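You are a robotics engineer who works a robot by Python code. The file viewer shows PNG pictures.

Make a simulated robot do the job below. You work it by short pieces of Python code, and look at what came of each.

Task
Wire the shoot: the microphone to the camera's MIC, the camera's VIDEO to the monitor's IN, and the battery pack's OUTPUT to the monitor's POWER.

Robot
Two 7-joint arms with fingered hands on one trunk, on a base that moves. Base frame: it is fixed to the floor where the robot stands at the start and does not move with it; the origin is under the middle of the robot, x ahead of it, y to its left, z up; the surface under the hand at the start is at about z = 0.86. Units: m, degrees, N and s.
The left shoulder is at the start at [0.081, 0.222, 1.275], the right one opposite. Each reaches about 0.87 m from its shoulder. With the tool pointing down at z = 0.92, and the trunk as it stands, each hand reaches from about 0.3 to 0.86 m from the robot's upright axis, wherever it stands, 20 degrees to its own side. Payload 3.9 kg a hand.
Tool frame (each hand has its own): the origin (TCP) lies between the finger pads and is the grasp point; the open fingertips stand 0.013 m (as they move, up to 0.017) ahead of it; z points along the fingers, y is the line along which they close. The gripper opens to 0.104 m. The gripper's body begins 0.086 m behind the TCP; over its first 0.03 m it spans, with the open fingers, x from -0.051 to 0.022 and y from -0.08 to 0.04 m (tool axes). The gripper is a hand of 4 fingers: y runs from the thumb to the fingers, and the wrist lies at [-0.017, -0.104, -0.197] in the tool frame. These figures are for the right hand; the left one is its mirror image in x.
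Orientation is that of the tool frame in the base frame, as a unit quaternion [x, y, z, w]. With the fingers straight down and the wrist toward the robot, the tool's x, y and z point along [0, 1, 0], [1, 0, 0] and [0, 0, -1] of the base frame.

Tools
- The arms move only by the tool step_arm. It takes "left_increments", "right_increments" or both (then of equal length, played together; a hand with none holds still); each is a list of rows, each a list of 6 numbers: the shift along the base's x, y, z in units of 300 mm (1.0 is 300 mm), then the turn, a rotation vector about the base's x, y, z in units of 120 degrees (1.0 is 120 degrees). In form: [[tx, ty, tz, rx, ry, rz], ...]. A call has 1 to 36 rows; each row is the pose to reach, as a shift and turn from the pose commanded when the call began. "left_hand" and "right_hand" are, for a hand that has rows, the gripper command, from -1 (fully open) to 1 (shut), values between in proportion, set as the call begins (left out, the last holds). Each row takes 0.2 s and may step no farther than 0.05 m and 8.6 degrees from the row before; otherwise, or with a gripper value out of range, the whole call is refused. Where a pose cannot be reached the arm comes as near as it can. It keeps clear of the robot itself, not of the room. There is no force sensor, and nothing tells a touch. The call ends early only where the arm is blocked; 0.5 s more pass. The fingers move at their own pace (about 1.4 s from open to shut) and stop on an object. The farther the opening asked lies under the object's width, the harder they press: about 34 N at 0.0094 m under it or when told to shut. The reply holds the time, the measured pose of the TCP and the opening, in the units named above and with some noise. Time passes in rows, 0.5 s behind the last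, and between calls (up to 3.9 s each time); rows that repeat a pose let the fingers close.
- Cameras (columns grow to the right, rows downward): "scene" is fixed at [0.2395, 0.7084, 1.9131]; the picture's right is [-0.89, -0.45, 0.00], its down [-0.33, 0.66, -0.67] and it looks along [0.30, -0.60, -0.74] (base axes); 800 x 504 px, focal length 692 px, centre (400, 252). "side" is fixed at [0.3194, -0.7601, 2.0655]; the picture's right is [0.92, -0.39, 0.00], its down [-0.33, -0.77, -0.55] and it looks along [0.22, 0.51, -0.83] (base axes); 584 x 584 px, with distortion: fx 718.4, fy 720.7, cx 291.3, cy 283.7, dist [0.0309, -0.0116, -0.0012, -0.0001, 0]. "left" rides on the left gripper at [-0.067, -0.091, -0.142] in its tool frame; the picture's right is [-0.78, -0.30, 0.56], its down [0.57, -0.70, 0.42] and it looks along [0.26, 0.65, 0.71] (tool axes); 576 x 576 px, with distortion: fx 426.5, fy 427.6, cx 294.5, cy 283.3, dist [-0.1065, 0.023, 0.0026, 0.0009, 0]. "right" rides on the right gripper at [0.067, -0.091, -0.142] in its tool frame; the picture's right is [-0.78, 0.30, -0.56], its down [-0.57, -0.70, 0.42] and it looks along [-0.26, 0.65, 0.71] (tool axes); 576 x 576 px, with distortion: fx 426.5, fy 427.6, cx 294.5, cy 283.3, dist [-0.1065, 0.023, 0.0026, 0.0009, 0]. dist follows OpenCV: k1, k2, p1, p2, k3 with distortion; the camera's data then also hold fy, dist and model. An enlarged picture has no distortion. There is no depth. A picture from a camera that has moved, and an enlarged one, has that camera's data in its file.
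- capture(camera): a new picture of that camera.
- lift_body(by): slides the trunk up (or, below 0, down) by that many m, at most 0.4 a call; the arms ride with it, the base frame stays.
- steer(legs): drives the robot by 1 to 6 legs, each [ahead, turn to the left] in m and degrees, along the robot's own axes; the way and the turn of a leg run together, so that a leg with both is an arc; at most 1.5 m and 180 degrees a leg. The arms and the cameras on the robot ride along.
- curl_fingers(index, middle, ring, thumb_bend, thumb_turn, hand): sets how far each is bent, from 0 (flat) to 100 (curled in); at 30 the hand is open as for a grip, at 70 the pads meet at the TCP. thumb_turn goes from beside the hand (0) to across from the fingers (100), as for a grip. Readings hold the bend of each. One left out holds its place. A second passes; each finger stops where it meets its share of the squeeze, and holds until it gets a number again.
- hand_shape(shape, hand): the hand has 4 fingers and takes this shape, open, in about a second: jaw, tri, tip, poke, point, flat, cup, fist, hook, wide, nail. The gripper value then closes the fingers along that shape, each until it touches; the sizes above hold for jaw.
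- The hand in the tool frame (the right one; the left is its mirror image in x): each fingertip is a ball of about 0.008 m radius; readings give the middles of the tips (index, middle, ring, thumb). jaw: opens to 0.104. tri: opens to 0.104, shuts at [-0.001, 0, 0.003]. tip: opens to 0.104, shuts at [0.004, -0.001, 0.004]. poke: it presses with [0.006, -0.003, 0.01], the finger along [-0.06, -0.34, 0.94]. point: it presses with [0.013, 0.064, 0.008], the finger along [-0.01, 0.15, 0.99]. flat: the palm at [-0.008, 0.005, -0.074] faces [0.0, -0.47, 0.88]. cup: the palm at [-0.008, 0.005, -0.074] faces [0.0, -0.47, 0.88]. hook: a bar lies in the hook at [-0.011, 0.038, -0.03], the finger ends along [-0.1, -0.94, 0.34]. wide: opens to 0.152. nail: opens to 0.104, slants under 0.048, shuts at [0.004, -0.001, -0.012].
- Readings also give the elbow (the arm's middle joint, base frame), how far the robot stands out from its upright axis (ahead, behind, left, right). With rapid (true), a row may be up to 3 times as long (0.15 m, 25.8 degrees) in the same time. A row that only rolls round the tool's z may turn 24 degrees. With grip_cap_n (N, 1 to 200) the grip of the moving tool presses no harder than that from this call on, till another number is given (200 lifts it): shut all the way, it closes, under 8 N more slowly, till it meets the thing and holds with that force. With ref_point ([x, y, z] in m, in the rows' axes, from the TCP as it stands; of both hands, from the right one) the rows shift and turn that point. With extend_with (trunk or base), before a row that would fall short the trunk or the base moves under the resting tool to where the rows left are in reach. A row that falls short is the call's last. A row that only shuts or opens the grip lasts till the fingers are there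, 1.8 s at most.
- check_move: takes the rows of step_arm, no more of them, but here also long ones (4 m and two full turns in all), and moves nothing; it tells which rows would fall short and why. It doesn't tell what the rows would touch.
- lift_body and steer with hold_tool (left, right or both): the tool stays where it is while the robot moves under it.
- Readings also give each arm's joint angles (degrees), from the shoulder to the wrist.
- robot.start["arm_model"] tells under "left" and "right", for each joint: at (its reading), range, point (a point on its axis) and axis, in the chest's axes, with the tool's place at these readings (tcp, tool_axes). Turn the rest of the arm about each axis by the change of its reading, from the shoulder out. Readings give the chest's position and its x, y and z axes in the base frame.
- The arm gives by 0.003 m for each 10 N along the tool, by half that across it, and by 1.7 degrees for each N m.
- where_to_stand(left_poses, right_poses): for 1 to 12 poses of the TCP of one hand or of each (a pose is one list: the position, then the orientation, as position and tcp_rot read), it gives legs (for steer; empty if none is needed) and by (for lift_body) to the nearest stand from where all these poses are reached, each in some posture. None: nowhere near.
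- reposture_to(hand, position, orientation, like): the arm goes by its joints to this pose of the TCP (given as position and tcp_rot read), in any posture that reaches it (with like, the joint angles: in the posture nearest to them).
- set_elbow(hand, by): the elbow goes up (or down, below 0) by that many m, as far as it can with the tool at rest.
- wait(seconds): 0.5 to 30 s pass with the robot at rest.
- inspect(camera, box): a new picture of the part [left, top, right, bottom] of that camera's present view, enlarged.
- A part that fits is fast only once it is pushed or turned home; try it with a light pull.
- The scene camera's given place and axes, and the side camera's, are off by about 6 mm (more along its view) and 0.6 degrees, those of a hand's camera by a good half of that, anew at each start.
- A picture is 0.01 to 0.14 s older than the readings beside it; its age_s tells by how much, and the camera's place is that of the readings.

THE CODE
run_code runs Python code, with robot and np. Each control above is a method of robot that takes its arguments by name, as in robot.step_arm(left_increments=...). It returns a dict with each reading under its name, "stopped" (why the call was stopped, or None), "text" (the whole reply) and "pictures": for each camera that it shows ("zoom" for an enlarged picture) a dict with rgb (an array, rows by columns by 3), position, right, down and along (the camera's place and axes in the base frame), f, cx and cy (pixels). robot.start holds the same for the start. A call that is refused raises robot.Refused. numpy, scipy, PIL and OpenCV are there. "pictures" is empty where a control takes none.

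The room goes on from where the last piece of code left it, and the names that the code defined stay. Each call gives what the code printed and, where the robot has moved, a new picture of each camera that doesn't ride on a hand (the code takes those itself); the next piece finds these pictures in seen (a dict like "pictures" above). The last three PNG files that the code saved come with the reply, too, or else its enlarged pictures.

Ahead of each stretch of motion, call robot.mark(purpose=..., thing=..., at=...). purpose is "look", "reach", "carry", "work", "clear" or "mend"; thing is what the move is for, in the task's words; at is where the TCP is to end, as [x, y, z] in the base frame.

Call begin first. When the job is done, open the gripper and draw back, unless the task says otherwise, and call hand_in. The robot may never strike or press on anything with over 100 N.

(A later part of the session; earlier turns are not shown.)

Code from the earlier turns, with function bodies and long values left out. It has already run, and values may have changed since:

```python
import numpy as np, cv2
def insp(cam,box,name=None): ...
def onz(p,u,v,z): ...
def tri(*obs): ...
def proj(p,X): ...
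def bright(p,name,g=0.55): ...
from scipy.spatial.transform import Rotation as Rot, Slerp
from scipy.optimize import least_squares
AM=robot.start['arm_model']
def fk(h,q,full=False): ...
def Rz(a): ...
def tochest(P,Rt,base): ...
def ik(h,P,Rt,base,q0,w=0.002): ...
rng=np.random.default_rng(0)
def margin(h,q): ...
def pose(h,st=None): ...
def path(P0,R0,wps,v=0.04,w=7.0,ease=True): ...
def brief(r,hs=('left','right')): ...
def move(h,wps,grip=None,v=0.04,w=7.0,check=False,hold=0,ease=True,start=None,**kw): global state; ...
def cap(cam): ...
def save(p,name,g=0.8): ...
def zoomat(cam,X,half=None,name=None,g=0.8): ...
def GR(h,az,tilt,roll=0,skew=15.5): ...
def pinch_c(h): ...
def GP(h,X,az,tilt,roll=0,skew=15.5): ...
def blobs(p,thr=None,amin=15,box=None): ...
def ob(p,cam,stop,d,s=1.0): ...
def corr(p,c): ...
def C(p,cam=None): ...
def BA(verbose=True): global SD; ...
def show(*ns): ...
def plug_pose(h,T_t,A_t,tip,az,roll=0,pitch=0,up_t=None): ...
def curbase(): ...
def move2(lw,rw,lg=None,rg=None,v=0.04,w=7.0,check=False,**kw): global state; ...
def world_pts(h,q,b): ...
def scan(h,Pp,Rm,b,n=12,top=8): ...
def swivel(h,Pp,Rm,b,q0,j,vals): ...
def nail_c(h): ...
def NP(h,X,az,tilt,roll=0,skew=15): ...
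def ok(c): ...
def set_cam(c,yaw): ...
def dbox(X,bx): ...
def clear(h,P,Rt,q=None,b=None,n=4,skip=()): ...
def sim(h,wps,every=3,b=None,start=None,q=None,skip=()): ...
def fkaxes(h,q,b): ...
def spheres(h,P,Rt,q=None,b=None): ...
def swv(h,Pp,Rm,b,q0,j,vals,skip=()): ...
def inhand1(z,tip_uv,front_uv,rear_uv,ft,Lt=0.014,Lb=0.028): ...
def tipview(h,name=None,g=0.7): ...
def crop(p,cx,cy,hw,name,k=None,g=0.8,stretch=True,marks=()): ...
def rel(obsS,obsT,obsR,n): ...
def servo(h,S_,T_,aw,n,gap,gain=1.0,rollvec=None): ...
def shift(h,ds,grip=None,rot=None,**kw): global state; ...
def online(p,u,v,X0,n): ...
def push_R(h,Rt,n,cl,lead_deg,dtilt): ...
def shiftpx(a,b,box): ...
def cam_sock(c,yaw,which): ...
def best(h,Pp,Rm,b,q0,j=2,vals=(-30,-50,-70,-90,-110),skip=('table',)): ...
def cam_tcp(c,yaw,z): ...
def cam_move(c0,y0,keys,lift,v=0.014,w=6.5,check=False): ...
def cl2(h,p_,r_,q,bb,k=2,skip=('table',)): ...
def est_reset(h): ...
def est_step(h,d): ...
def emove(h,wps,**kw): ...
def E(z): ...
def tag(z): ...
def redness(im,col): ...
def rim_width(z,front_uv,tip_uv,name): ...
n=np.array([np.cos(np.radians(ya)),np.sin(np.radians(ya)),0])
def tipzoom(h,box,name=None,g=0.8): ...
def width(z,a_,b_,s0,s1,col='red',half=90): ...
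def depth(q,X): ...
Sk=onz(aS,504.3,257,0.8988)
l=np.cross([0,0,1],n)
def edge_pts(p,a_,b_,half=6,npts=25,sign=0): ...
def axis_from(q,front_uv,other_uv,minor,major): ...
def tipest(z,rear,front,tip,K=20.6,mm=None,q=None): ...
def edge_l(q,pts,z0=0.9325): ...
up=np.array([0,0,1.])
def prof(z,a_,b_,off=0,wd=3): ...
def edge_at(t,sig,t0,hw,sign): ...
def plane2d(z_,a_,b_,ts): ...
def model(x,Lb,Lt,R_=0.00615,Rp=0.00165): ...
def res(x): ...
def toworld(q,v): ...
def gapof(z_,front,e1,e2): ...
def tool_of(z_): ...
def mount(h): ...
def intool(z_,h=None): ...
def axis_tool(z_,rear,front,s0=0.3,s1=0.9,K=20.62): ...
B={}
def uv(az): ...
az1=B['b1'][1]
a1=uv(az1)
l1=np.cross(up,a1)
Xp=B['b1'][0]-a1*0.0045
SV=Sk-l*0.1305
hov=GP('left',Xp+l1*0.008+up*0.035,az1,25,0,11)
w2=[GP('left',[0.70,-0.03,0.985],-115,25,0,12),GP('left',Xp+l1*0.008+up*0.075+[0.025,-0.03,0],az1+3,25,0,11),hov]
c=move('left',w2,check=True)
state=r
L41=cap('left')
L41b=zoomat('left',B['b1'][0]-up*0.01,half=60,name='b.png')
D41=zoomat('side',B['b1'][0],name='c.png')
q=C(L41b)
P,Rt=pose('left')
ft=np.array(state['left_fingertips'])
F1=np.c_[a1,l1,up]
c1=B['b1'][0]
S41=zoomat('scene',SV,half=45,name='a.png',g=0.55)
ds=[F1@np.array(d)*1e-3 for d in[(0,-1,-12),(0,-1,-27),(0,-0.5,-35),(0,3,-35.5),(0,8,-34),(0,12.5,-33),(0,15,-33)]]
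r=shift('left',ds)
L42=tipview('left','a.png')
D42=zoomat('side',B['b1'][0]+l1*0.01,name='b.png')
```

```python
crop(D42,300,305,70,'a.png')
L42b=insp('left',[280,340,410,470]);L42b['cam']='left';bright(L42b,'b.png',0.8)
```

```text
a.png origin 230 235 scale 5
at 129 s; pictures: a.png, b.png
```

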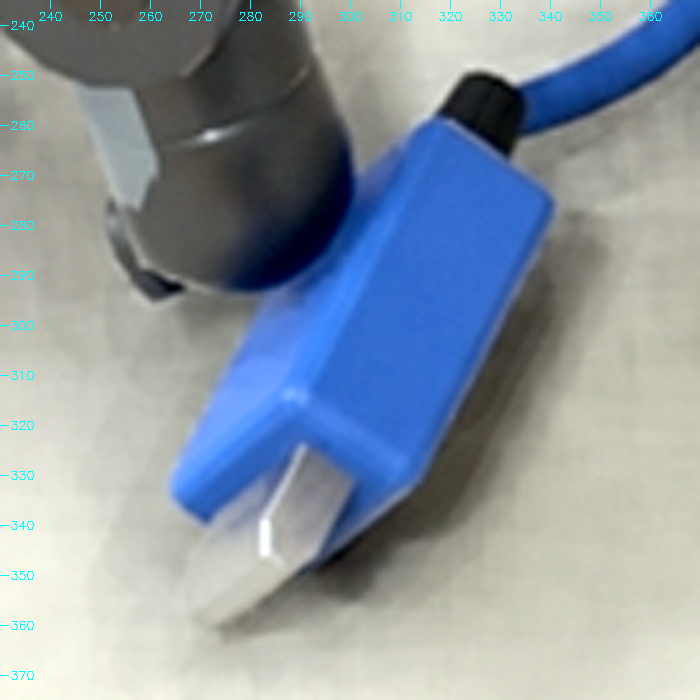

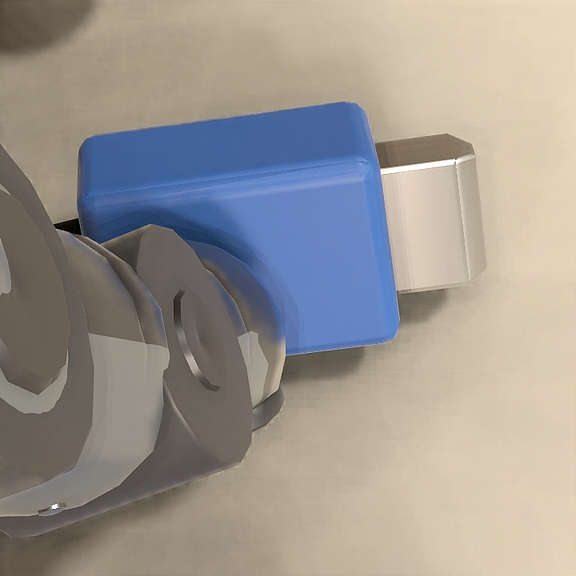

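```python
a=C(L42);b_=C(D42);c0=c1-up*0.0199
for nm,u,v in[('top near front',(438,370),(289,314)),('top far front',(427,310),(313,332)),('bottom near front',(460,531),(264,335)),('top far rear',(168,343),(341,275)),('top near rear',(167,398),(317,258))]:
    X,e=tri((a,*u),(b_,*v));print(nm,np.round((X-c0)@F1*1e3,1),e)
P,Rt=pose('left');print('thumb',np.round((P+Rt@ft[3]-c0)@F1*1e3,1),'index',np.round((P+Rt@ft[0]-c0)@F1*1e3,1))
```

```text
top near front [15.1 10.1 22.9] [0.0007, 0.0007]
top far front [16.  19.  17.2] [0.0006, 0.0006]
bottom near front [14.4 -0.5  6.4] [0.0005, 0.0005]
top far rear [-10.7  20.7  17.4] [0.0002, 0.0002]
top near rear [-11.1  12.1  23.6] [0.0001, 0.0001]
thumb [-6.2 -1.5 20.5] index [-5.5 47.6 19.7]
at 129 s; pictures: none, as the robot has not moved
```

```python
ds=[F1@np.array(d)*1e-3 for d in[(0,3.5,0),(0,7.5,-0.3),(0,10,-0.7)]]
r=shift('left',ds)
L43=tipview('left','a.png');D43=zoomat('side',B['b1'][0]+l1*0.01,name='b.png')
```

```text
t 130.2 stopped None base [0.1819, -0.0204, -31.9] chest z 1.3412
  left [0.5912, 0.1319, 0.8792] [0.837, 0.503, -0.204, 0.074] open 0.0323 q [-55.8, 56.1, 0.9, 127.9, 60.8, -24.3, 12.9] elbow [0.3138, 0.4166, 1.2569]
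  tips [-0.0094, 0.023, 0.004] [0.0005, -0.0251, 0.0029]
at 130 s; pictures: scene, side, a.png, b.png
```

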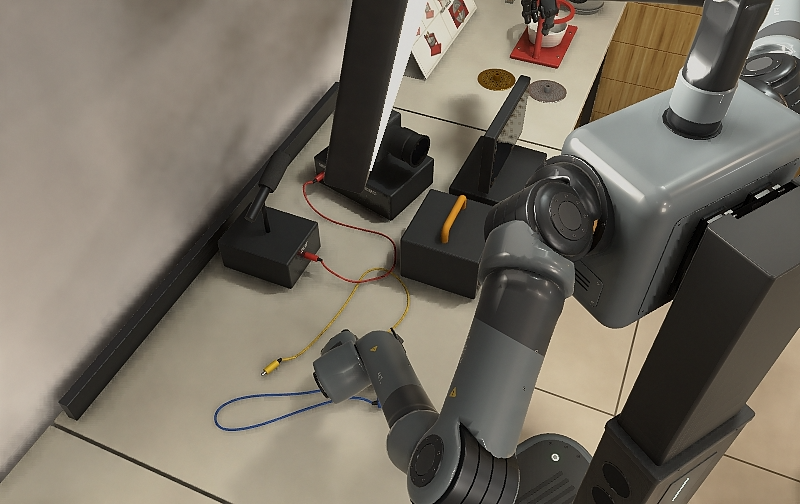

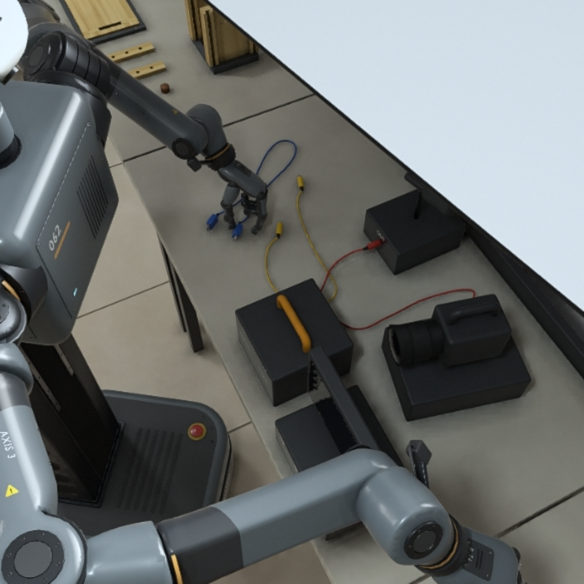

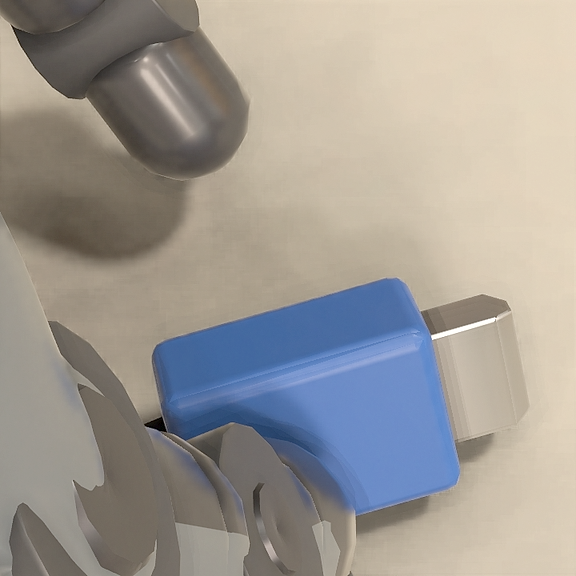

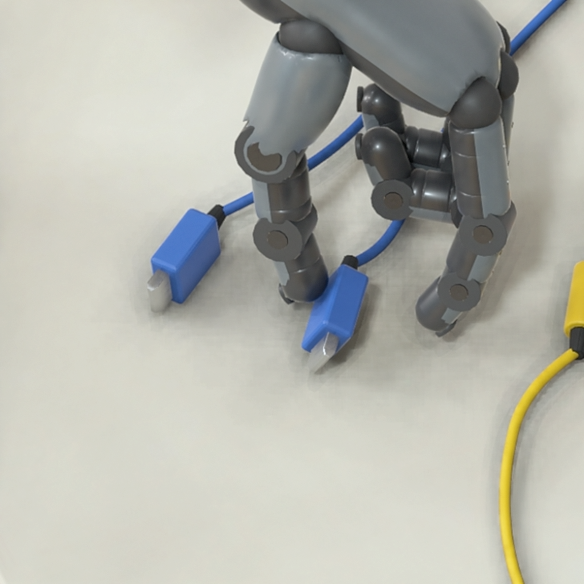

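```python
crop(D43,335,315,70,'a.png')
a=C(L43);b_=C(D43)
P,Rt=pose('left');print('thumb',np.round((P+Rt@ft[3]-c0)@F1*1e3,1))
```

```text
a.png origin 265 245 scale 5
thumb [-5.8  8.9 18.9]
at 130 s; pictures: a.png
```

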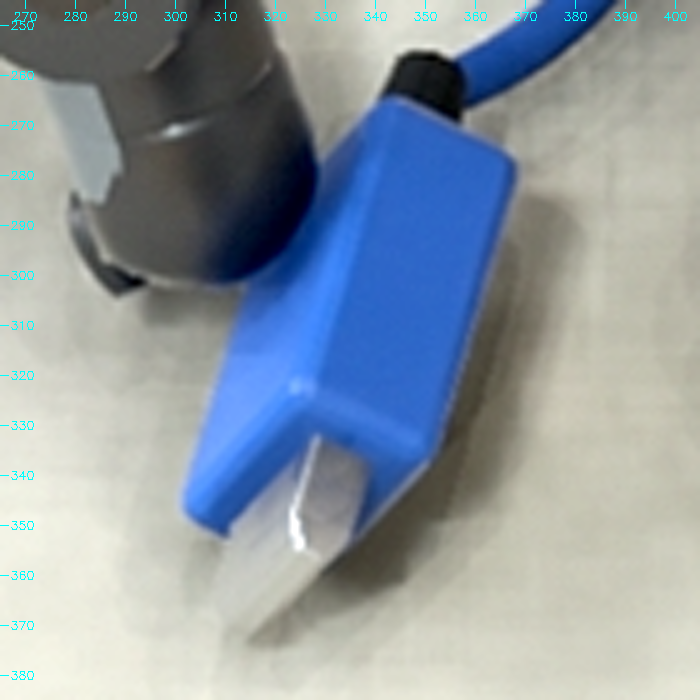

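```python
K_={}
for nm,u,v in[('tnf',(426,334),(325,322)),('tff',(400,275),(352,336)),('bnf',(460,485),(301,347)),('tfr',(153,348),(369,277)),('tnr',(163,408),(343,263))]:
    X,e=tri((a,*u),(b_,*v));K_[nm]=X;print(nm,np.round((X-c0)@F1*1e3,1),e)
ax=K_['tnf']+K_['tff']-K_['tnr']-K_['tfr'];az2=np.degrees(np.arctan2(ax[1],ax[0]));a2=uv(az2);l2=np.cross(up,a2);F2=np.c_[a2,l2,up]
v=(K_['tnf']-K_['bnf'])@F2;th=np.arctan2(v[1],v[2]);print('az',az2,'tilt',np.degrees(th))
piv=K_['bnf']+F2@np.array([0,np.cos(th),-np.sin(th)])*0.0106;print('pivot',piv,'thumb rel pivot front',(P+Rt@ft[3]-piv)@F2*1e3)
```

```text
tnf [14.8 23.4 23. ] [0.0005, 0.0005]
tff [14.1 32.7 17.5] [0.0006, 0.0006]
bnf [15.6 13.7  6.2] [0.0004, 0.0004]
tfr [-12.5  30.2  17.3] [0.0004, 0.0004]
tnr [-11.8  21.2  22.8] [0.0004, 0.0004]
az -124.30743977162018 tilt 30.112276170178177
pivot [0.5665 0.1188 0.8604] thumb rel pivot front [-21.7182 -12.0429  18.0178]
at 130 s; pictures: none, as the robot has not moved
```

```python
ds=[F2@np.array(d)*1e-3 for d in[(2.5,1.5,4.5),(5,5,7),(5,9.5,6.7),(5,14.2,5.2),(5,18.1,3.2),(5,21,1.3)]]
robot.mark(purpose='work',thing='tip the video cable plug flat',at=[float(x) for x in P+ds[-1]])
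r=shift('left',ds)
L44=tipview('left','a.png');D44=zoomat('side',B['b1'][0]+l1*0.025,name='b.png')
```

```text
t 131.7 stopped None base [0.1819, -0.0204, -31.9] chest z 1.3413
  left [0.6048, 0.1152, 0.882] [0.837, 0.503, -0.203, 0.073] open 0.0324 q [-51.9, 54.8, -0.2, 127.7, 57.5, -27.4, 16.3] elbow [0.3216, 0.4104, 1.2428]
  tips [-0.0094, 0.023, 0.004] [-0.0003, -0.0255, 0.0032]
at 132 s; pictures: scene, side, a.png, b.png
```

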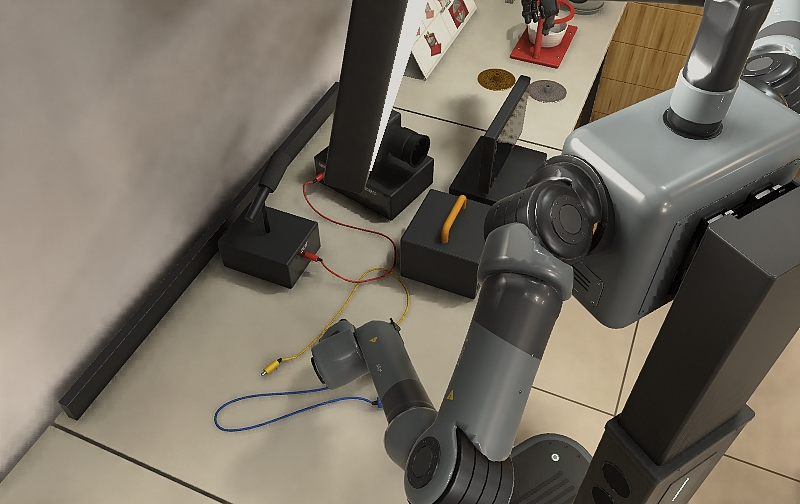

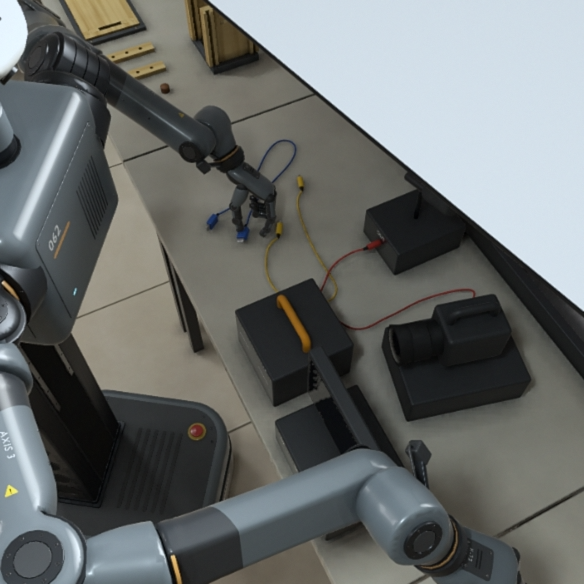

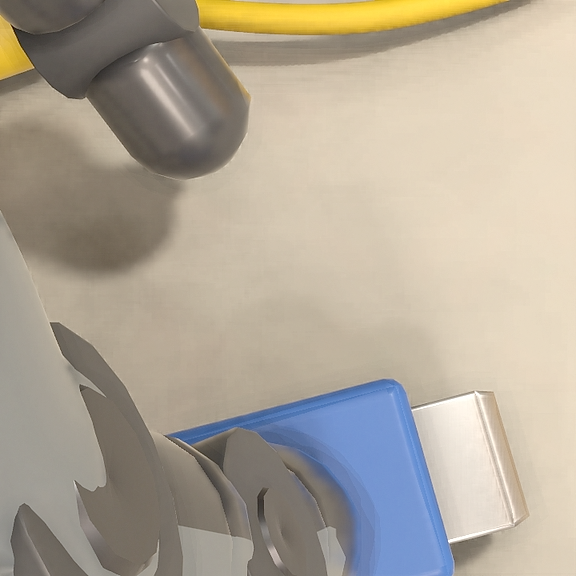

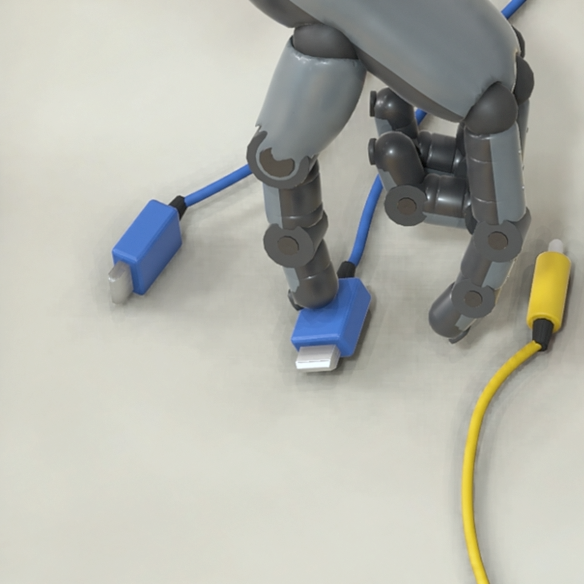

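```python
crop(D44,330,320,70,'a.png')
L44b=insp('left',[300,360,410,470]);L44b['cam']='left';L44b['pose']=pose('left');bright(L44b,'b.png',0.8)
```

```text
a.png origin 260 250 scale 5
at 132 s; pictures: a.png, b.png
```

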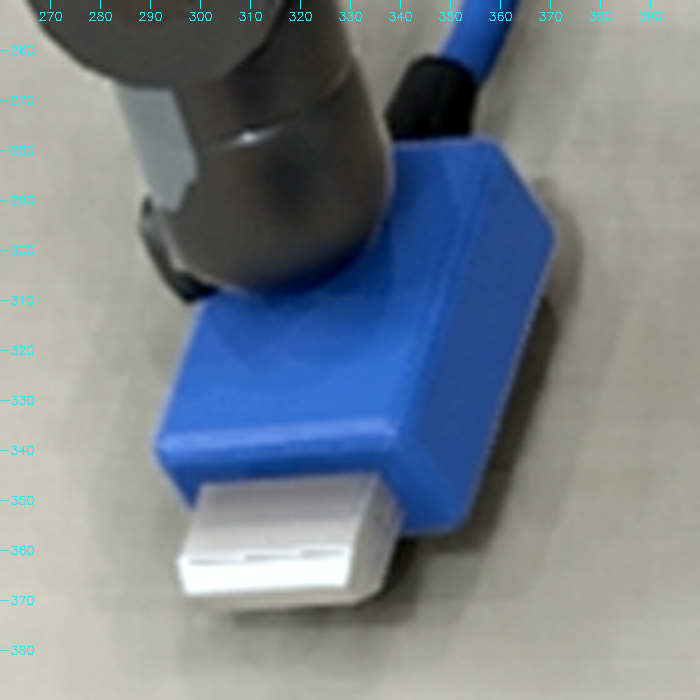

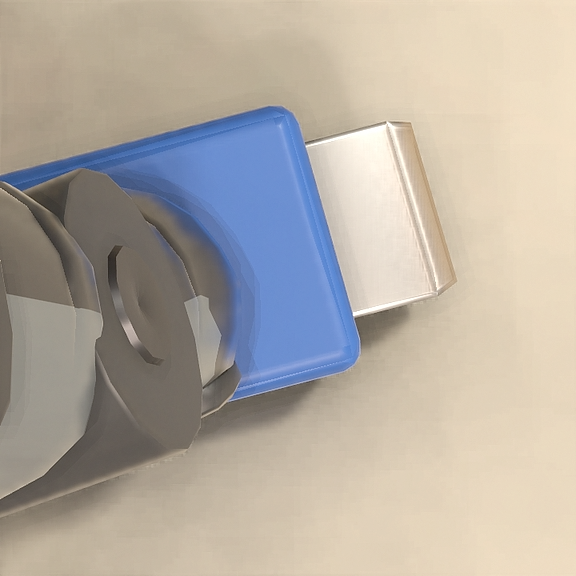

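```python
a=C(L44b);b_=C(D44);K_={}
for nm,u,v in[('tipf',(389,122),(330,360)),('tipn',(437,294),(296,362)),('tf',(292,110),(340.5,335)),('tn',(360,368),(291,338))]:
    X,e=tri((a,*u),(b_,*v));K_[nm]=X;print(nm,np.round((X-c0)@F2*1e3,1),e)
for f_,n_ in(('tipf','tipn'),('tf','tn')):
    v=K_[f_]-K_[n_];print('width',np.linalg.norm(v),'rise',np.degrees(np.arcsin(v[2]/np.linalg.norm(v))),'az',np.degrees(np.arctan2(v[1],v[0]))-90)
Xr_=onz(b_,359,277,K_['tf'][2]);v=K_['tf']-Xr_;print('az side',np.degrees(np.arctan2(v[1],v[0])),np.linalg.norm(v))
v=onz(a,275,107,0.88)-onz(a,0,174,0.88);print('az left',np.degrees(np.arctan2(v[1],v[0])))
P,Rt=pose('left');ft=np.array(state['left_fingertips']);print('thumb',np.round((P+Rt@ft[3]-c0)@F2*1e3,1),proj(b_,P+Rt@ft[3]))
```

```text
tipf [26.3 40.  13.8] [0.0003, 0.0003]
tipn [25.8 27.4  8.7] [0.0003, 0.0003]
tf [18.7 41.8 18.3] [0.0001, 0.0001]
tn [17.8 23.4 10.8] [0.0001, 0.0001]
width 0.01359326364030651 rise 22.271140738345743 az -126.8256306074639
width 0.019862627709653545 rise 22.27995771133667 az -127.06774992761599
az side -125.58383336275867 0.02612394206817139
az left -126.9897898879171
thumb [ 2.  29.7 21.8] [316.9329 286.3925]
at 132 s; pictures: none, as the robot has not moved
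```

```python
ds=[F2@np.array(d)*1e-3 for d in[(0,2.5,0),(0,3,2.5),(-0.5,-5,3),(-1,-13,0),(-1.5,-16,-5)]]
robot.mark(purpose='reach',thing='video cable plug',at=[float(x) for x in P+F2@np.array([-1.5,-16,-13])*1e-3])
r=shift('left',ds)
L45=tipview('left','a.png');D45=zoomat('side',B['b1'][0]+l1*0.025,name='b.png')
```

```text
t 133.4 stopped None base [0.182, -0.0204, -31.9] chest z 1.3412
  left [0.5924, 0.1249, 0.8761] [0.838, 0.502, -0.203, 0.073] open 0.0335 q [-54.5, 55.2, -0.2, 127.5, 59.2, -24.9, 13.7] elbow [0.3159, 0.4121, 1.2519]
  tips [-0.0094, 0.023, 0.004] [-0.0003, -0.0254, 0.0023]
at 133 s; pictures: scene, side, a.png, b.png
```

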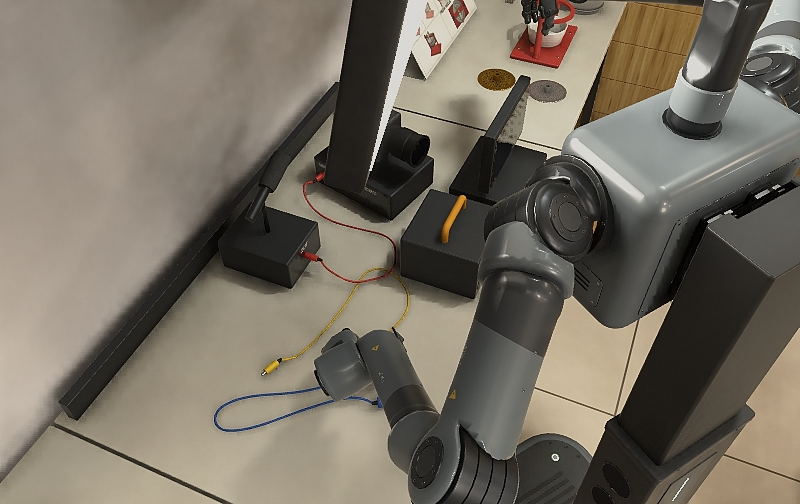

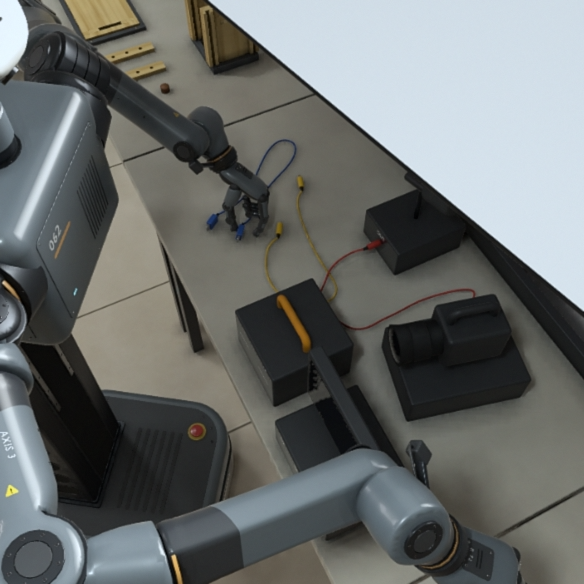

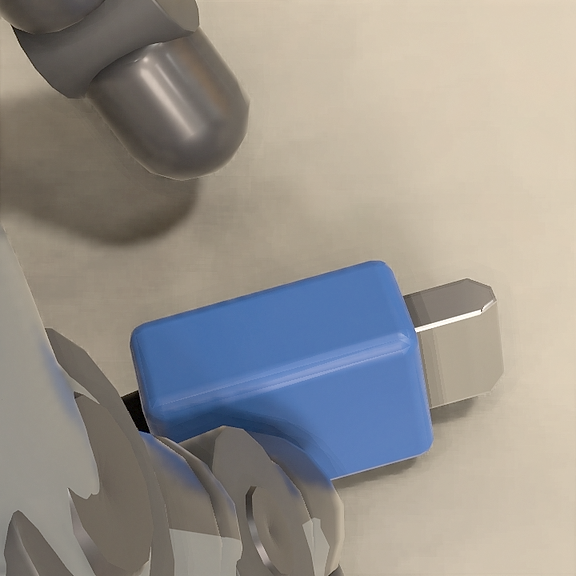

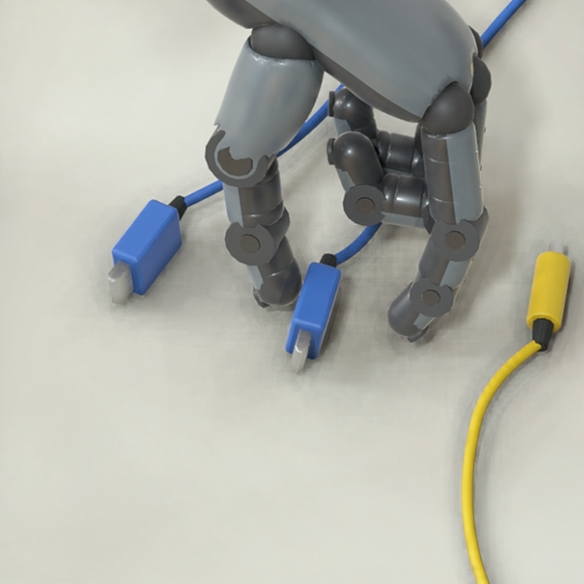

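```python
def PRES(h,X,az,lean,roll,skew=16.5):
    """presenting pinch across the plug's thickness, the hand leaning over the plug's tip; roll about the plug's axis"""
    Rt=Rot.from_rotvec(uv(az)*np.radians(roll)).as_matrix()@GR(h,az+180,lean,0,skew);return np.array(X,float)-Rt@pinch_c(h),Rt
def hh(Pl,Rl,ql,Pr,Rr,qr,b,n=3):
    A=spheres('left',Pl,Rl,ql,b);Bq=spheres('right',Pr,Rr,qr,b)
    return sorted([(round(float(np.linalg.norm(x-y)-r1-r2),3),k1,k2) for k1,(x,r1) in A.items() for k2,(y,r2) in Bq.items()])[:n]
qL=np.array(state['left_joint angles']);qR=np.array(state['right_joint angles'])
Xpk=np.array([0.578,0.116,0.871])
for b in[(0.182,-0.02,-12,1.34),(0.182,-0.02,0,1.34),(0.12,0.02,-5,1.34)]:
    print('BASE',b)
    print(' R pick',best('right',*PRES('right',Xpk,-120,28,0),b,[30,30,-30,100,0,-50,30],vals=(-10,-30,-50,-70)))
    print(' L video',best('left',*GP('left',SV-n*0.017,-100.5,25,0,13.5),b,[12,17,-25,89,0,-59,75],vals=(-10,-30,-50,-70)))
    for rr in(50,70,90):
        Xh=np.array([0.65,0.03,1.02]);ah=-100
        print(' roll',rr,'R',best('right',*PRES('right',Xh,ah,28,rr),b,[30,30,-30,100,0,0,30],vals=(10,-10,-30,-50),skip=()))
        print('      L',best('left',*GP('left',Xh-uv(ah)*0.013,ah,25,rr-90,13.5),b,[0,50,-25,110,20,-59,75],vals=(-10,-30,-50,-70)))
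```

```text
BASE (0.182, -0.02, -12, 1.34)
 R pick [(-50, -23, (0.126, 'ringk', 'bat'), 92, 27, -116), (-70, -43, (0.125, 'j6', 'bat'), 91, 9, -130)]
 L video [(-10, 2, (0.034, 'fore0.70', 'bath'), 62, -51, 49), (-30, 17, (0.032, 'fore0.85', 'bath'), 65, -54, 65), (-50, 31, (0.032, 'fore0.85', 'bath'), 68, -53, 82), (-70, 42, (0.032, 'j6', 'bat'), 71, -49, 99)]
 roll 50 R [(-50, -6, (0.081, 'palm', 'bath'), 111, -2, -62)]
      L [(-10, -5, (0.141, 'knuck', 'mic'), 115, -120, 59), (-30, 20, (0.141, 'knuck', 'mic'), 119, -94, 78), (-50, 22, (0.141, 'knuck', 'mic'), 121, -77, 82), (-70, 22, (0.141, 'knuck', 'mic'), 121, -66, 83)]
 roll 70 R [(-30, -31, (0.06, 'wrist', 'bat'), 77, 57, 28), (-50, -45, (0.06, 'wrist', 'bat'), 74, 71, 30)]
      L [(-10, 8, (0.171, 'knuck', 'boom1'), 127, -106, 45), (-30, 10, (0.171, 'knuck', 'boom1'), 133, -77, 80), (-50, 9, (0.171, 'knuck', 'boom1'), 134, -62, 91), (-70, 8, (0.171, 'knuck', 'boom1'), 135, -53, 96)]
 roll 90 R [(10, -32, (0.007, 'wrist', 'table'), 60, 82, 19), (-10, -21, (0.007, 'wrist', 'table'), 61, 73, 15), (-30, -5, (0.007, 'wrist', 'table'), 66, 63, 4), (-50, 13, (0.007, 'wrist', 'table'), 75, 58, -15)]
      L [(-10, 8, (0.199, 'knuck', 'mic'), 134, -86, 20), (-30, 4, (0.199, 'knuck', 'mic'), 139, -62, 82), (-50, 3, (0.199, 'knuck', 'mic'), 140, -51, 104), (-70, 3, (0.199, 'knuck', 'mic'), 140, -45, 115)]
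BASE (0.182, -0.02, 0, 1.34)
 R pick [(-50, -33, (0.126, 'ringk', 'bat'), 79, -18, 117), (-70, -55, (0.126, 'ringk', 'bat'), 86, -7, 154)]
 L video [(-10, -6, (0.042, 'ringk', 'mic'), 42, -44, 51), (-30, 3, (0.038, 'fore0.85', 'bath'), 45, -46, 61), (-50, 13, (0.033, 'fore0.85', 'bath'), 49, -47, 74), (-70, 22, (0.035, 'j6', 'bath'), 53, -44, 89)]
 roll 50 R [(-30, 2, (0.058, 'j6', 'bat'), 115, -3, -151), (-50, -25, (0.081, 'palm', 'bath'), 119, -27, -103)]
      L [(-10, -8, (0.141, 'knuck', 'mic'), 100, -123, 41), (-30, 5, (0.141, 'knuck', 'mic'), 107, -109, 67), (-50, 25, (0.141, 'knuck', 'mic'), 109, -89, 77), (-70, 33, (0.141, 'knuck', 'mic'), 110, -74, 80)]
 roll 70 R [(-30, -18, (0.06, 'wrist', 'bat'), 88, 45, 18), (-50, -47, (0.06, 'wrist', 'bat'), 81, 70, 31)]
      L [(-10, 4, (0.171, 'knuck', 'boom1'), 113, -107, 24), (-30, 18, (0.171, 'knuck', 'boom1'), 121, -96, 62), (-50, 19, (0.171, 'knuck', 'boom1'), 124, -76, 80), (-70, 17, (0.171, 'knuck', 'boom1'), 126, -62, 89)]
 roll 90 R [(10, -31, (0.007, 'wrist', 'table'), 69, 80, 20), (-10, -17, (0.007, 'wrist', 'table'), 71, 70, 13), (-30, 1, (0.007, 'wrist', 'table'), 77, 61, -2), (-50, 24, (0.007, 'wrist', 'table'), 86, 61, -27)]
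      L [(-10, -20, (0.199, 'knuck', 'mic'), 122, -83, -3), (-30, -62, (0.199, 'knuck', 'mic'), 116, -69, -35), (-50, -58, (0.199, 'knuck', 'mic'), 115, -71, -32), (-70, -57, (0.199, 'knuck', 'mic'), 114, -71, -30)]
BASE (0.12, 0.02, -5, 1.34)
 R pick [(-30, -30, (0.126, 'ringk', 'bat'), 73, -30, 91), (-50, -44, (0.126, 'ringk', 'bat'), 73, -14, 104), (-70, -48, (0.126, 'ringk', 'bat'), 74, -9, 116)]
 L video []
 roll 50 R [(-50, -39, (0.081, 'palm', 'bath'), 110, -34, -94)]
      L [(-10, -2, (0.141, 'knuck', 'mic'), 89, -117, 49), (-30, 10, (0.141, 'knuck', 'mic'), 94, -104, 67), (-50, 26, (0.141, 'knuck', 'mic'), 97, -88, 75), (-70, 40, (0.141, 'knuck', 'mic'), 98, -74, 77)]
 roll 70 R [(10, -43, (0.06, 'wrist', 'bat'), 79, 59, 36), (-10, -64, (0.06, 'wrist', 'bat'), 76, 76, 34), (-30, -59, (0.06, 'wrist', 'bat'), 75, 72, 35), (-50, -57, (0.06, 'wrist', 'bat'), 74, 70, 35)]
      L [(-10, 10, (0.171, 'knuck', 'boom1'), 104, -104, 37), (-30, 22, (0.171, 'knuck', 'boom1'), 110, -92, 65), (-50, 30, (0.171, 'knuck', 'boom1'), 113, -75, 80), (-70, 28, (0.171, 'knuck', 'boom1'), 115, -61, 88)]
 roll 90 R [(10, -21, (0.007, 'wrist', 'table'), 63, 70, 20), (-10, -9, (0.007, 'wrist', 'table'), 66, 62, 12), (-30, 7, (0.007, 'wrist', 'table'), 72, 56, -3), (-50, 27, (0.007, 'wrist', 'table'), 80, 59, -24)]
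      L [(-10, 2, (0.199, 'knuck', 'mic'), 114, -83, 20), (-30, 23, (0.199, 'knuck', 'mic'), 120, -76, 59), (-50, 21, (0.199, 'knuck', 'mic'), 122, -63, 85), (-70, 19, (0.199, 'knuck', 'mic'), 124, -53, 101)]
at 133 s; pictures: none, as the robot has not moved
```

```python
def opt(h,Pp,Rm,b,seeds=None,n=5,show=True,skip=('table',),tag_=''):
    Pc,Rc=tochest(Pp,Rm,b);rg=np.array(AM[h]['range']);mid=rg.mean(1);hw=(rg[:,1]-rg[:,0])/2;out=[]
    seeds=list(seeds or [])+[np.r_[np.array([50,50,-30,80])+rng.normal(0,20,4),rng.uniform(-80,80),rng.uniform(-80,40),rng.uniform(-100,100)] for _ in range(n)]
    def f(q):
        p,r=fk(h,q);m_=np.minimum(q-rg[:,0],rg[:,1]-q)
        return np.r_[(p-Pc),0.2*Rot.from_matrix(r@Rc.T).as_rotvec(),0.002*np.exp(-m_/25)]
    for q0 in seeds:
        s=least_squares(f,np.clip(q0,rg[:,0]+3,rg[:,1]-3),bounds=(rg[:,0],rg[:,1]),x_scale=50,max_nfev=40)
        if np.linalg.norm(s.fun[:6])<0.002: out.append(s.x)
    if not out:
        if show: print(tag_,'none')
        return None
    q=max(out,key=lambda q:margin(h,q))
    if show: print(tag_,np.round(q).astype(int),'m',int(margin(h,q)),'elb',np.round(world_pts(h,q,b)[3],2),[x for x in clear(h,Pp,Rm,q,b,8,skip) if x[1] not in('idxpip','thumb','ringpip')][:2])
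    return q
for b in[(0.182,-0.02,-20,1.34),(0.182,-0.02,-8,1.34)]:
    print('BASE',b)
    q=opt('right',*PRES('right',Xpk,-120,28,0),b,tag_=' R pick')
    for rr in(55,75):
        Xh=np.array([0.65,0.05,1.02]);ah=-100
        pr=PRES('right',Xh,ah,28,rr);pl=GP('left',Xh-uv(ah)*0.013,ah,25,rr-90,13.5)
        qr=opt('right',*pr,b,[q] if q is not None else None,tag_=' R roll %d'%rr,skip=());ql=opt('left',*pl,b,tag_='   L')
        if qr is not None and ql is not None: print('    hands',hh(*pl,ql,*pr,qr,b))
```

```text
BASE (0.182, -0.02, -20, 1.34)
 R pick [ 24  -8 -90  77 -16 -81 136] m 14 elb [ 0.3  -0.22  1.08] [(0.126, 'ringk', 'bat'), (0.129, 'fore0.50', 'bat')]
 R roll 55 [ 32  10 -91  86 -66 -70 136] m 33 elb [ 0.32 -0.32  1.09] [(0.05, 'fore0.85', 'bat'), (0.059, 'fore0.70', 'bat')]
   L [  2  67 -15 129  70 -84  78] m 14 elb [0.45 0.4  1.22] [(0.154, 'knuck', 'mic'), (0.161, 'knuck', 'boom1')]
    hands [(0.025, 'thumb', 'idxpip'), (0.058, 'thumb', 'knuck'), (0.062, 'heel', 'idxpip')]
 R roll 75 [  7   4 -73  92  72  55 -49] m 27 elb [ 0.22 -0.26  1.05] [(0.057, 'wrist', 'table'), (0.075, 'wrist', 'bat')]
   L [  -3   90  -16  123 -108   50 -110] m 21 elb [0.44 0.43 1.33] [(0.183, 'knuck', 'mic'), (0.184, 'knuck', 'boom1')]
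    hands [(0.025, 'thumb', 'idxpip'), (0.058, 'thumb', 'knuck'), (0.062, 'heel', 'idxpip')]
BASE (0.182, -0.02, -8, 1.34)
 R pick [ 14  -2 -79  83 -26 -83 133] m 20 elb [ 0.3  -0.22  1.06] [(0.126, 'fore0.50', 'bat'), (0.126, 'ringk', 'bat')]
 R roll 55 [ 14  16 -74  92 -78 -65 131] m 39 elb [ 0.3  -0.31  1.07] [(0.054, 'fore0.85', 'bat'), (0.062, 'fore0.70', 'bat')]
   L [  57   74  -72  101  -87   64 -120] m 42 elb [0.49 0.4  1.33] [(0.154, 'knuck', 'mic'), (0.161, 'knuck', 'boom1')]
    hands [(0.025, 'thumb', 'idxpip'), (0.058, 'thumb', 'knuck'), (0.062, 'heel', 'idxpip')]
 R roll 75 [  9  14 -72  99  79  65 -54] m 36 elb [ 0.27 -0.3   1.06] [(0.057, 'wrist', 'table'), (0.075, 'wrist', 'bat')]
   L [  4  43 -23 132  38 -86  67] m 12 elb [0.36 0.37 1.12] [(0.183, 'knuck', 'mic'), (0.184, 'knuck', 'boom1')]
    hands [(0.025, 'thumb', 'idxpip'), (0.058, 'thumb', 'knuck'), (0.062, 'heel', 'idxpip')]
at 133 s; pictures: none, as the robot has not moved
```

```python
b=(0.182,-0.02,-8,1.341)
def trk(h,start,wps,q,b,skip=('table',)):
    ps=path(*start,wps);mm=999;cm=(9,);ee=0
    for p_,r_ in ps:
        q,e=ik(h,p_,r_,b,q);mm=min(mm,margin(h,q));ee=max(ee,e);c_=[x for x in clear(h,p_,r_,q,b,8,skip)][0];cm=min(cm,c_)
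    return q,int(mm),round(ee,4),cm
qpk=opt('right',*PRES('right',Xpk,-122,20,0),b,tag_=' R pick');qv=opt('left',*GP('left',SV-n*0.017,-100.5,25,0,13.5),b,seeds=[np.array([30,17,-45,65,0,-54,75])],n=0,tag_='L video')
for Xh in([0.68,0.08,1.02],[0.72,0.10,1.02],[0.70,0.06,1.05]):
  for ah in(-100,-118):
    for rr in(60,80):
        Xh=np.array(Xh);pr=PRES('right',Xh,ah,20,rr);pl=GP('left',Xh-uv(ah)*0.013,ah,25,rr-90,13.5)
        qr,m1,e1,c1_=trk('right',PRES('right',Xpk,-122,20,0),[pr],qpk,b);ql,m2,e2,c2_=trk('left',GP('left',[0.76,-0.12,0.98],-100.5,25,0,13.5),[pl],qv,b)
        print(Xh,ah,rr,'R',np.round(qr).astype(int),m1,e1,c1_,'| L',np.round(ql).astype(int),m2,e2,hh(*pl,ql,*pr,qr,b,1))
```

```text
R pick [ 20  -6 -81  78 -18 -92 133] m 16 elb [ 0.33 -0.2   1.07] [(0.125, 'fore0.50', 'bat'), (0.129, 'fore0.25', 'bat')]
L video [ 51  15 -75  67  22 -47 100] m 37 elb [0.52 0.17 1.17] [(0.032, 'j6', 'bat'), (0.034, 'j6', 'bath')]
[0.68 0.08 1.02] -100 60 R [ 43   8 -98  79 -53 -92 138] 17 0.0 (0.037, 'fore0.70', 'bat') | L [ 41  75 -55 120  77 -67  76] 23 0.0 [(0.02, 'thumb', 'idxpip')]
[0.68 0.08 1.02] -100 80 R [  45    1 -106   60  -62 -101  148] 14 0.0 (0.014, 'fore0.50', 'bat') | L [ 33  84 -59 132  48 -47  90] 11 0.0 [(0.02, 'thumb', 'idxpip')]
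[0.68 0.08 1.02] -118 60 R [  41   -6  -96   64  -46 -107  136] 8 0.0 (0.07, 'fore0.50', 'bat') | L [ 47  71 -59 114  84 -69  55] 28 0.0 [(0.02, 'thumb', 'idxpip')]
[0.68 0.08 1.02] -118 80 R [  42  -13 -105   43  -53 -111  144] 3 0.0 (0.053, 'fore0.50', 'bat') | L [ 41  84 -64 127  67 -42  62] 16 0.0 [(0.02, 'thumb', 'idxpip')]
[0.72 0.1  1.02] -100 60 R [ 46   3 -96  70 -50 -88 140] 17 0.0 (0.042, 'fore0.50', 'bat') | L [ 44  72 -55 111  81 -68  69] 30 0.0 [(0.02, 'thumb', 'idxpip')]
[0.72 0.1  1.02] -100 80 R [  47   -5 -105   48  -59  -96  153] 16 0.0 (0.015, 'fore0.50', 'bat') | L [ 36  83 -59 125  56 -46  82] 19 0.0 [(0.02, 'thumb', 'idxpip')]
[0.72 0.1  1.02] -118 60 R [  44  -12  -94   52  -43 -101  139] 10 0.0 (0.082, 'fore0.50', 'bat') | L [ 49  68 -58 105  87 -71  48] 33 0.0 [(0.02, 'thumb', 'idxpip')]
[0.72 0.1  1.02] -118 80 R [  44  -21 -106   28  -48 -104  149] 2 0.0039 (0.071, 'fore0.50', 'bat') | L [ 44  81 -63 119  76 -43  52] 25 0.0 [(0.02, 'thumb', 'idxpip')]
[0.7  0.06 1.05] -100 60 R [ 44  13 -94  86 -52 -90 135] 17 0.0 (0.035, 'fore0.70', 'bat') | L [ 45  71 -53 118  80 -72  76] 26 0.0 [(0.02, 'thumb', 'idxpip')]
[0.7  0.06 1.05] -100 80 R [  48    7 -103   68  -63  -99  146] 16 0.0 (-0.004, 'fore0.70', 'bat') | L [ 37  81 -56 131  54 -53  88] 13 0.0 [(0.02, 'thumb', 'idxpip')]
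[0.7  0.06 1.05] -118 60 R [  43   -1  -92   72  -47 -106  132] 8 0.0 (0.065, 'fore0.50', 'bat') | L [ 51  67 -56 111  86 -74  56] 31 0.0 [(0.02, 'thumb', 'idxpip')]
[0.7  0.06 1.05] -118 80 R [  46   -6 -102   54  -54 -111  140] 4 0.0 (0.037, 'fore0.50', 'bat') | L [ 45  80 -60 125  71 -48  61] 18 0.0 [(0.02, 'thumb', 'idxpip')]
at 133 s; pictures: none, as the robot has not moved
```

```python
for Xh in([0.69,0.08,1.00],[0.67,0.06,1.03]):
  for ah in(-85,-100):
    for rr in(40,52):
        Xh=np.array(Xh);pr=PRES('right',Xh,ah,20,rr);pl=GP('left',Xh-uv(ah)*0.013,ah,25,rr-90,13.5)
        qr,m1,e1,c1_=trk('right',PRES('right',Xpk,-122,20,0),[pr],qpk,b);ql,m2,e2,c2_=trk('left',GP('left',[0.76,-0.12,0.98],-100.5,25,0,13.5),[pl],qv,b)
        print(Xh,ah,rr,'R',np.round(qr).astype(int),m1,e1,c1_,'| L',np.round(ql).astype(int),m2,e2,c2_,hh(*pl,ql,*pr,qr,b,1),np.round(world_pts('left',ql,b)[[3,5]],2).tolist())
```

```text
[0.69 0.08 1.  ] -85 40 R [ 40  20 -88  94 -40 -67 127] 18 0.0 (0.041, 'fore0.85', 'bat') | L [ 41  64 -52 105  90 -81  83] 33 0.0 (0.061, 'ringpip', 'mic') [(0.02, 'thumb', 'idxpip')] [[0.48, 0.39, 1.26], [0.75, 0.18, 1.2]]
[0.69 0.08 1.  ] -85 52 R [ 43  19 -95  87 -52 -72 140] 17 0.0 (0.009, 'fore0.85', 'bat') | L [ 38  70 -53 115  79 -71  88] 27 0.0 (0.062, 'ringpip', 'mic') [(0.02, 'thumb', 'idxpip')] [[0.46, 0.42, 1.27], [0.71, 0.18, 1.21]]
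[0.69 0.08 1.  ] -100 40 R [ 39  10 -88  88 -38 -84 128] 17 0.0 (0.062, 'fore0.70', 'bat') | L [ 47  60 -56  98  91 -85  68] 29 0.0 (0.061, 'ringpip', 'mic') [(0.02, 'thumb', 'idxpip')] [[0.5, 0.37, 1.26], [0.78, 0.16, 1.2]]
[0.69 0.08 1.  ] -100 52 R [ 41   8 -94  80 -47 -88 136] 17 0.0 (0.04, 'fore0.70', 'bat') | L [ 44  67 -56 110  83 -74  71] 31 0.0 (0.062, 'ringpip', 'mic') [(0.02, 'thumb', 'idxpip')] [[0.48, 0.4, 1.28], [0.74, 0.17, 1.21]]
[0.67 0.06 1.03] -85 40 R [ 39  25 -87 105 -39 -70 123] 18 0.0 (0.06, 'fore0.85', 'bat') | L [ 41  66 -49 112  91 -83  88] 30 0.0 (0.063, 'ringpip', 'mic') [(0.02, 'thumb', 'idxpip')] [[0.48, 0.4, 1.27], [0.73, 0.16, 1.23]]
[0.67 0.06 1.03] -85 52 R [ 42  25 -94  98 -52 -74 135] 18 0.0 (0.025, 'fore0.85', 'bat') | L [ 38  71 -50 122  79 -75  93] 22 0.0 (0.064, 'ringpip', 'mic') [(0.02, 'thumb', 'idxpip')] [[0.46, 0.42, 1.28], [0.69, 0.16, 1.24]]
[0.67 0.06 1.03] -100 40 R [ 38  15 -87  98 -39 -88 124] 18 0.0 (0.074, 'elbow', 'scr') | L [ 48  62 -54 105  92 -87  74] 27 0.0 (0.063, 'ringpip', 'mic') [(0.02, 'thumb', 'idxpip')] [[0.5, 0.38, 1.27], [0.76, 0.14, 1.23]]
[0.67 0.06 1.03] -100 52 R [ 40  14 -94  91 -49 -91 131] 17 0.0 (0.051, 'fore0.70', 'bat') | L [ 44  69 -54 117  84 -76  77] 27 0.0 (0.065, 'ringpip', 'mic') [(0.02, 'thumb', 'idxpip')] [[0.48, 0.41, 1.28], [0.72, 0.15, 1.24]]
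at 133 s; pictures: none, as the robot has not moved
```

```python
Xh=np.array([0.67,0.07,1.02]);ah=-100;rr=50
plh=GP('left',Xh-uv(ah)*0.013,ah,25,rr-90,13.5);wait=(plh[0]-plh[1][:,2]*0.065-uv(ah)*0.015,plh[1])
P,Rt=pose('left');wl=[(P+up*0.02-l2*0.003,Rt),GP('left',[0.635,0.135,0.97],-118,25,-12,12),wait]
q=sim('left',wl,2,skip=('table',));print(wait[0],np.round(world_pts('left',q,curbase()),2))
print(opt('left',*wait,(0.182,-0.02,-8,1.341),seeds=[q],n=0))
c=move('left',wl,check=True);assert ok(c)
# the right hand rides along with the turn
Pr,Rr=pose('right');qR=np.array(state['right_joint angles'])
for dh in(8,16,24):
    M=Rz(dh);b0=curbase();c_=np.array([b0[0],b0[1],0]);bb=(b0[0],b0[1],b0[2]+dh,b0[3]);pp=c_+M@(Pr-c_);print(dh,pp,clear('right',pp,M@Rr,qR,bb,3),np.round(world_pts('right',qR,bb)[[3,5]],2).tolist())
```

```text
0 [-58  56   3 130  60 -25  14] 0.0 elb [0.31 0.42 1.27] [(0.193, 'idxpip', 'mic'), (0.196, 'idxpip', 'bat'), (0.198, 'knuck', 'mic')]
2 [-59  58  16 136  60 -41  33] 0.0 elb [0.32 0.42 1.28] [(0.171, 'idxpip', 'mic'), (0.188, 'knuck', 'mic'), (0.197, 'ringpip', 'mic')]
4 [-53  66  24 135  70 -56  46] 0.0 elb [0.37 0.42 1.29] [(0.156, 'idxpip', 'mic'), (0.183, 'knuck', 'mic'), (0.189, 'ringpip', 'mic')]
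6 [-44  76  27 128  83 -68  56] 0.0 elb [0.43 0.41 1.31] [(0.154, 'idxpip', 'mic'), (0.172, 'idxpip', 'boom1'), (0.172, 'knuck', 'boom1')]
8 [-33  85  22 120  95 -75  63] 0.0 elb [0.48 0.4  1.33] [(0.15, 'idxpip', 'boom1'), (0.154, 'idxpip', 'mic'), (0.154, 'knuck', 'boom1')]
9 [-31  88  19 118  97 -76  65] 0.0 elb [0.49 0.39 1.34] [(0.146, 'idxpip', 'boom1'), (0.151, 'knuck', 'boom1'), (0.154, 'idxpip', 'mic')]
[0.7185 0.1228 1.0666] [[0.32 0.07 1.34]
 [0.35 0.14 1.34]
 [0.38 0.22 1.34]
 [0.49 0.39 1.34]
 [0.58 0.33 1.32]
 [0.77 0.19 1.27]
 [0.76 0.18 1.22]]
 [ 62  75 -68 106  99 -74  66] m 37 elb [0.49 0.4  1.35] [(0.151, 'knuck', 'boom1'), (0.189, 'ringk', 'boom1')]
[ 61.8422  74.8426 -68.1045 106.4434  98.9178 -73.9171  66.1339]
10 rows: every row is in reach
left fingertips at the last pose, as now bent (base frame): [[0.735, 0.116, 1.05], [0.742, 0.148, 1.1], [0.74, 0.168, 1.105], [0.699, 0.121, 1.084]]
8 [ 0.681  -0.6113  1.1415] [(0.108, 'thumb', 'scr'), (0.139, 'heel', 'scr'), (0.149, 'flange', 'scr')] [[0.23, -0.54, 1.36], [0.58, -0.57, 1.34]]
16 [ 0.7584 -0.5361  1.1415] [(0.151, 'thumb', 'scr'), (0.159, 'j6', 'scr'), (0.163, 'fore0.85', 'scr')] [[0.3, -0.53, 1.36], [0.65, -0.51, 1.34]]
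24 [ 0.8245 -0.4509  1.1415] [(0.128, 'idxpip', 'camh'), (0.13, 'idxpip', 'camb'), (0.132, 'thumb', 'camh')] [[0.37, -0.51, 1.36], [0.72, -0.44, 1.34]]
at 133 s; pictures: scene, side
```

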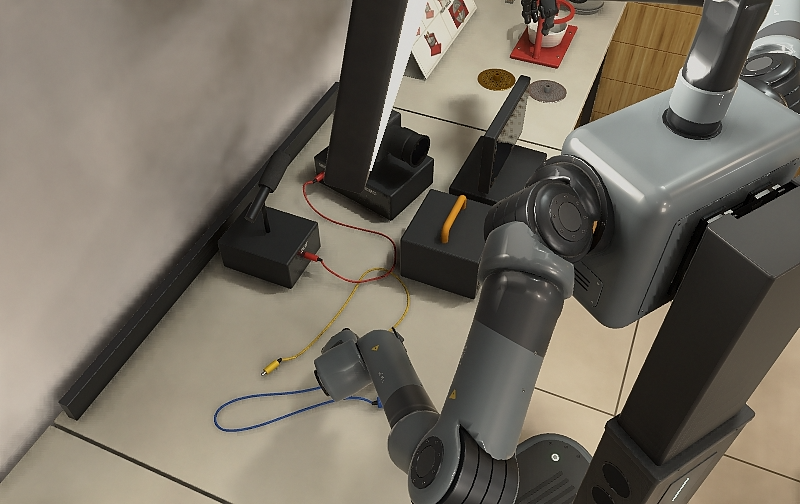

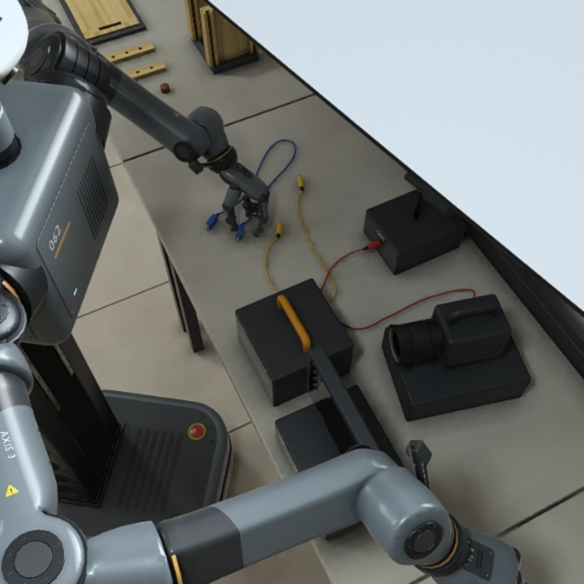

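```python
robot.mark(purpose='reach',thing='video cable plug (hand-over, to roll it level)',at=[float(x) for x in wait[0]])
r=move('left',wl)
r=robot.steer(legs=[[0,24]],hold_tool='left');state=r;brief(r)
Sb=zoomat('scene',np.array([0.56,0.14,0.87]),half=45,name='a.png');Db=zoomat('side',np.array([0.56,0.14,0.87]),half=36,name='b.png',g=0.7)
L46=cap('left');L46['cam']='left';L46['pose']=pose('left');save(L46,'c.png')
```

```text
t 136.0 stopped None base [0.1819, -0.0204, -31.9] chest z 1.3436
  left [0.7193, 0.1251, 1.0676] [0.573, 0.72, -0.355, -0.168] open 0.0335 q [-25.5, 81.7, 17.1, 118.7, 92.9, -81.2, 65.2] elbow [0.4853, 0.3947, 1.3107]
t 140.5 stopped None base [0.1813, -0.0199, -7.2] chest z 1.3426
  left [0.7182, 0.1251, 1.0683] [0.572, 0.72, -0.355, -0.167] open 0.0335 q [36.6, 58.7, -33.3, 104.8, 81.1, -94.6, 66.1] elbow [0.4778, 0.389, 1.2375]
  right [0.8281, -0.4493, 1.1414] [0.795, 0.607, 0.0, -0.001] open 0.04 q [66.4, 75.2, -70.4, 93.6, 63.8, -54.2, 51.5] elbow [0.3734, -0.5083, 1.3632]
at 141 s; pictures: scene, side, a.png, b.png, c.png
```

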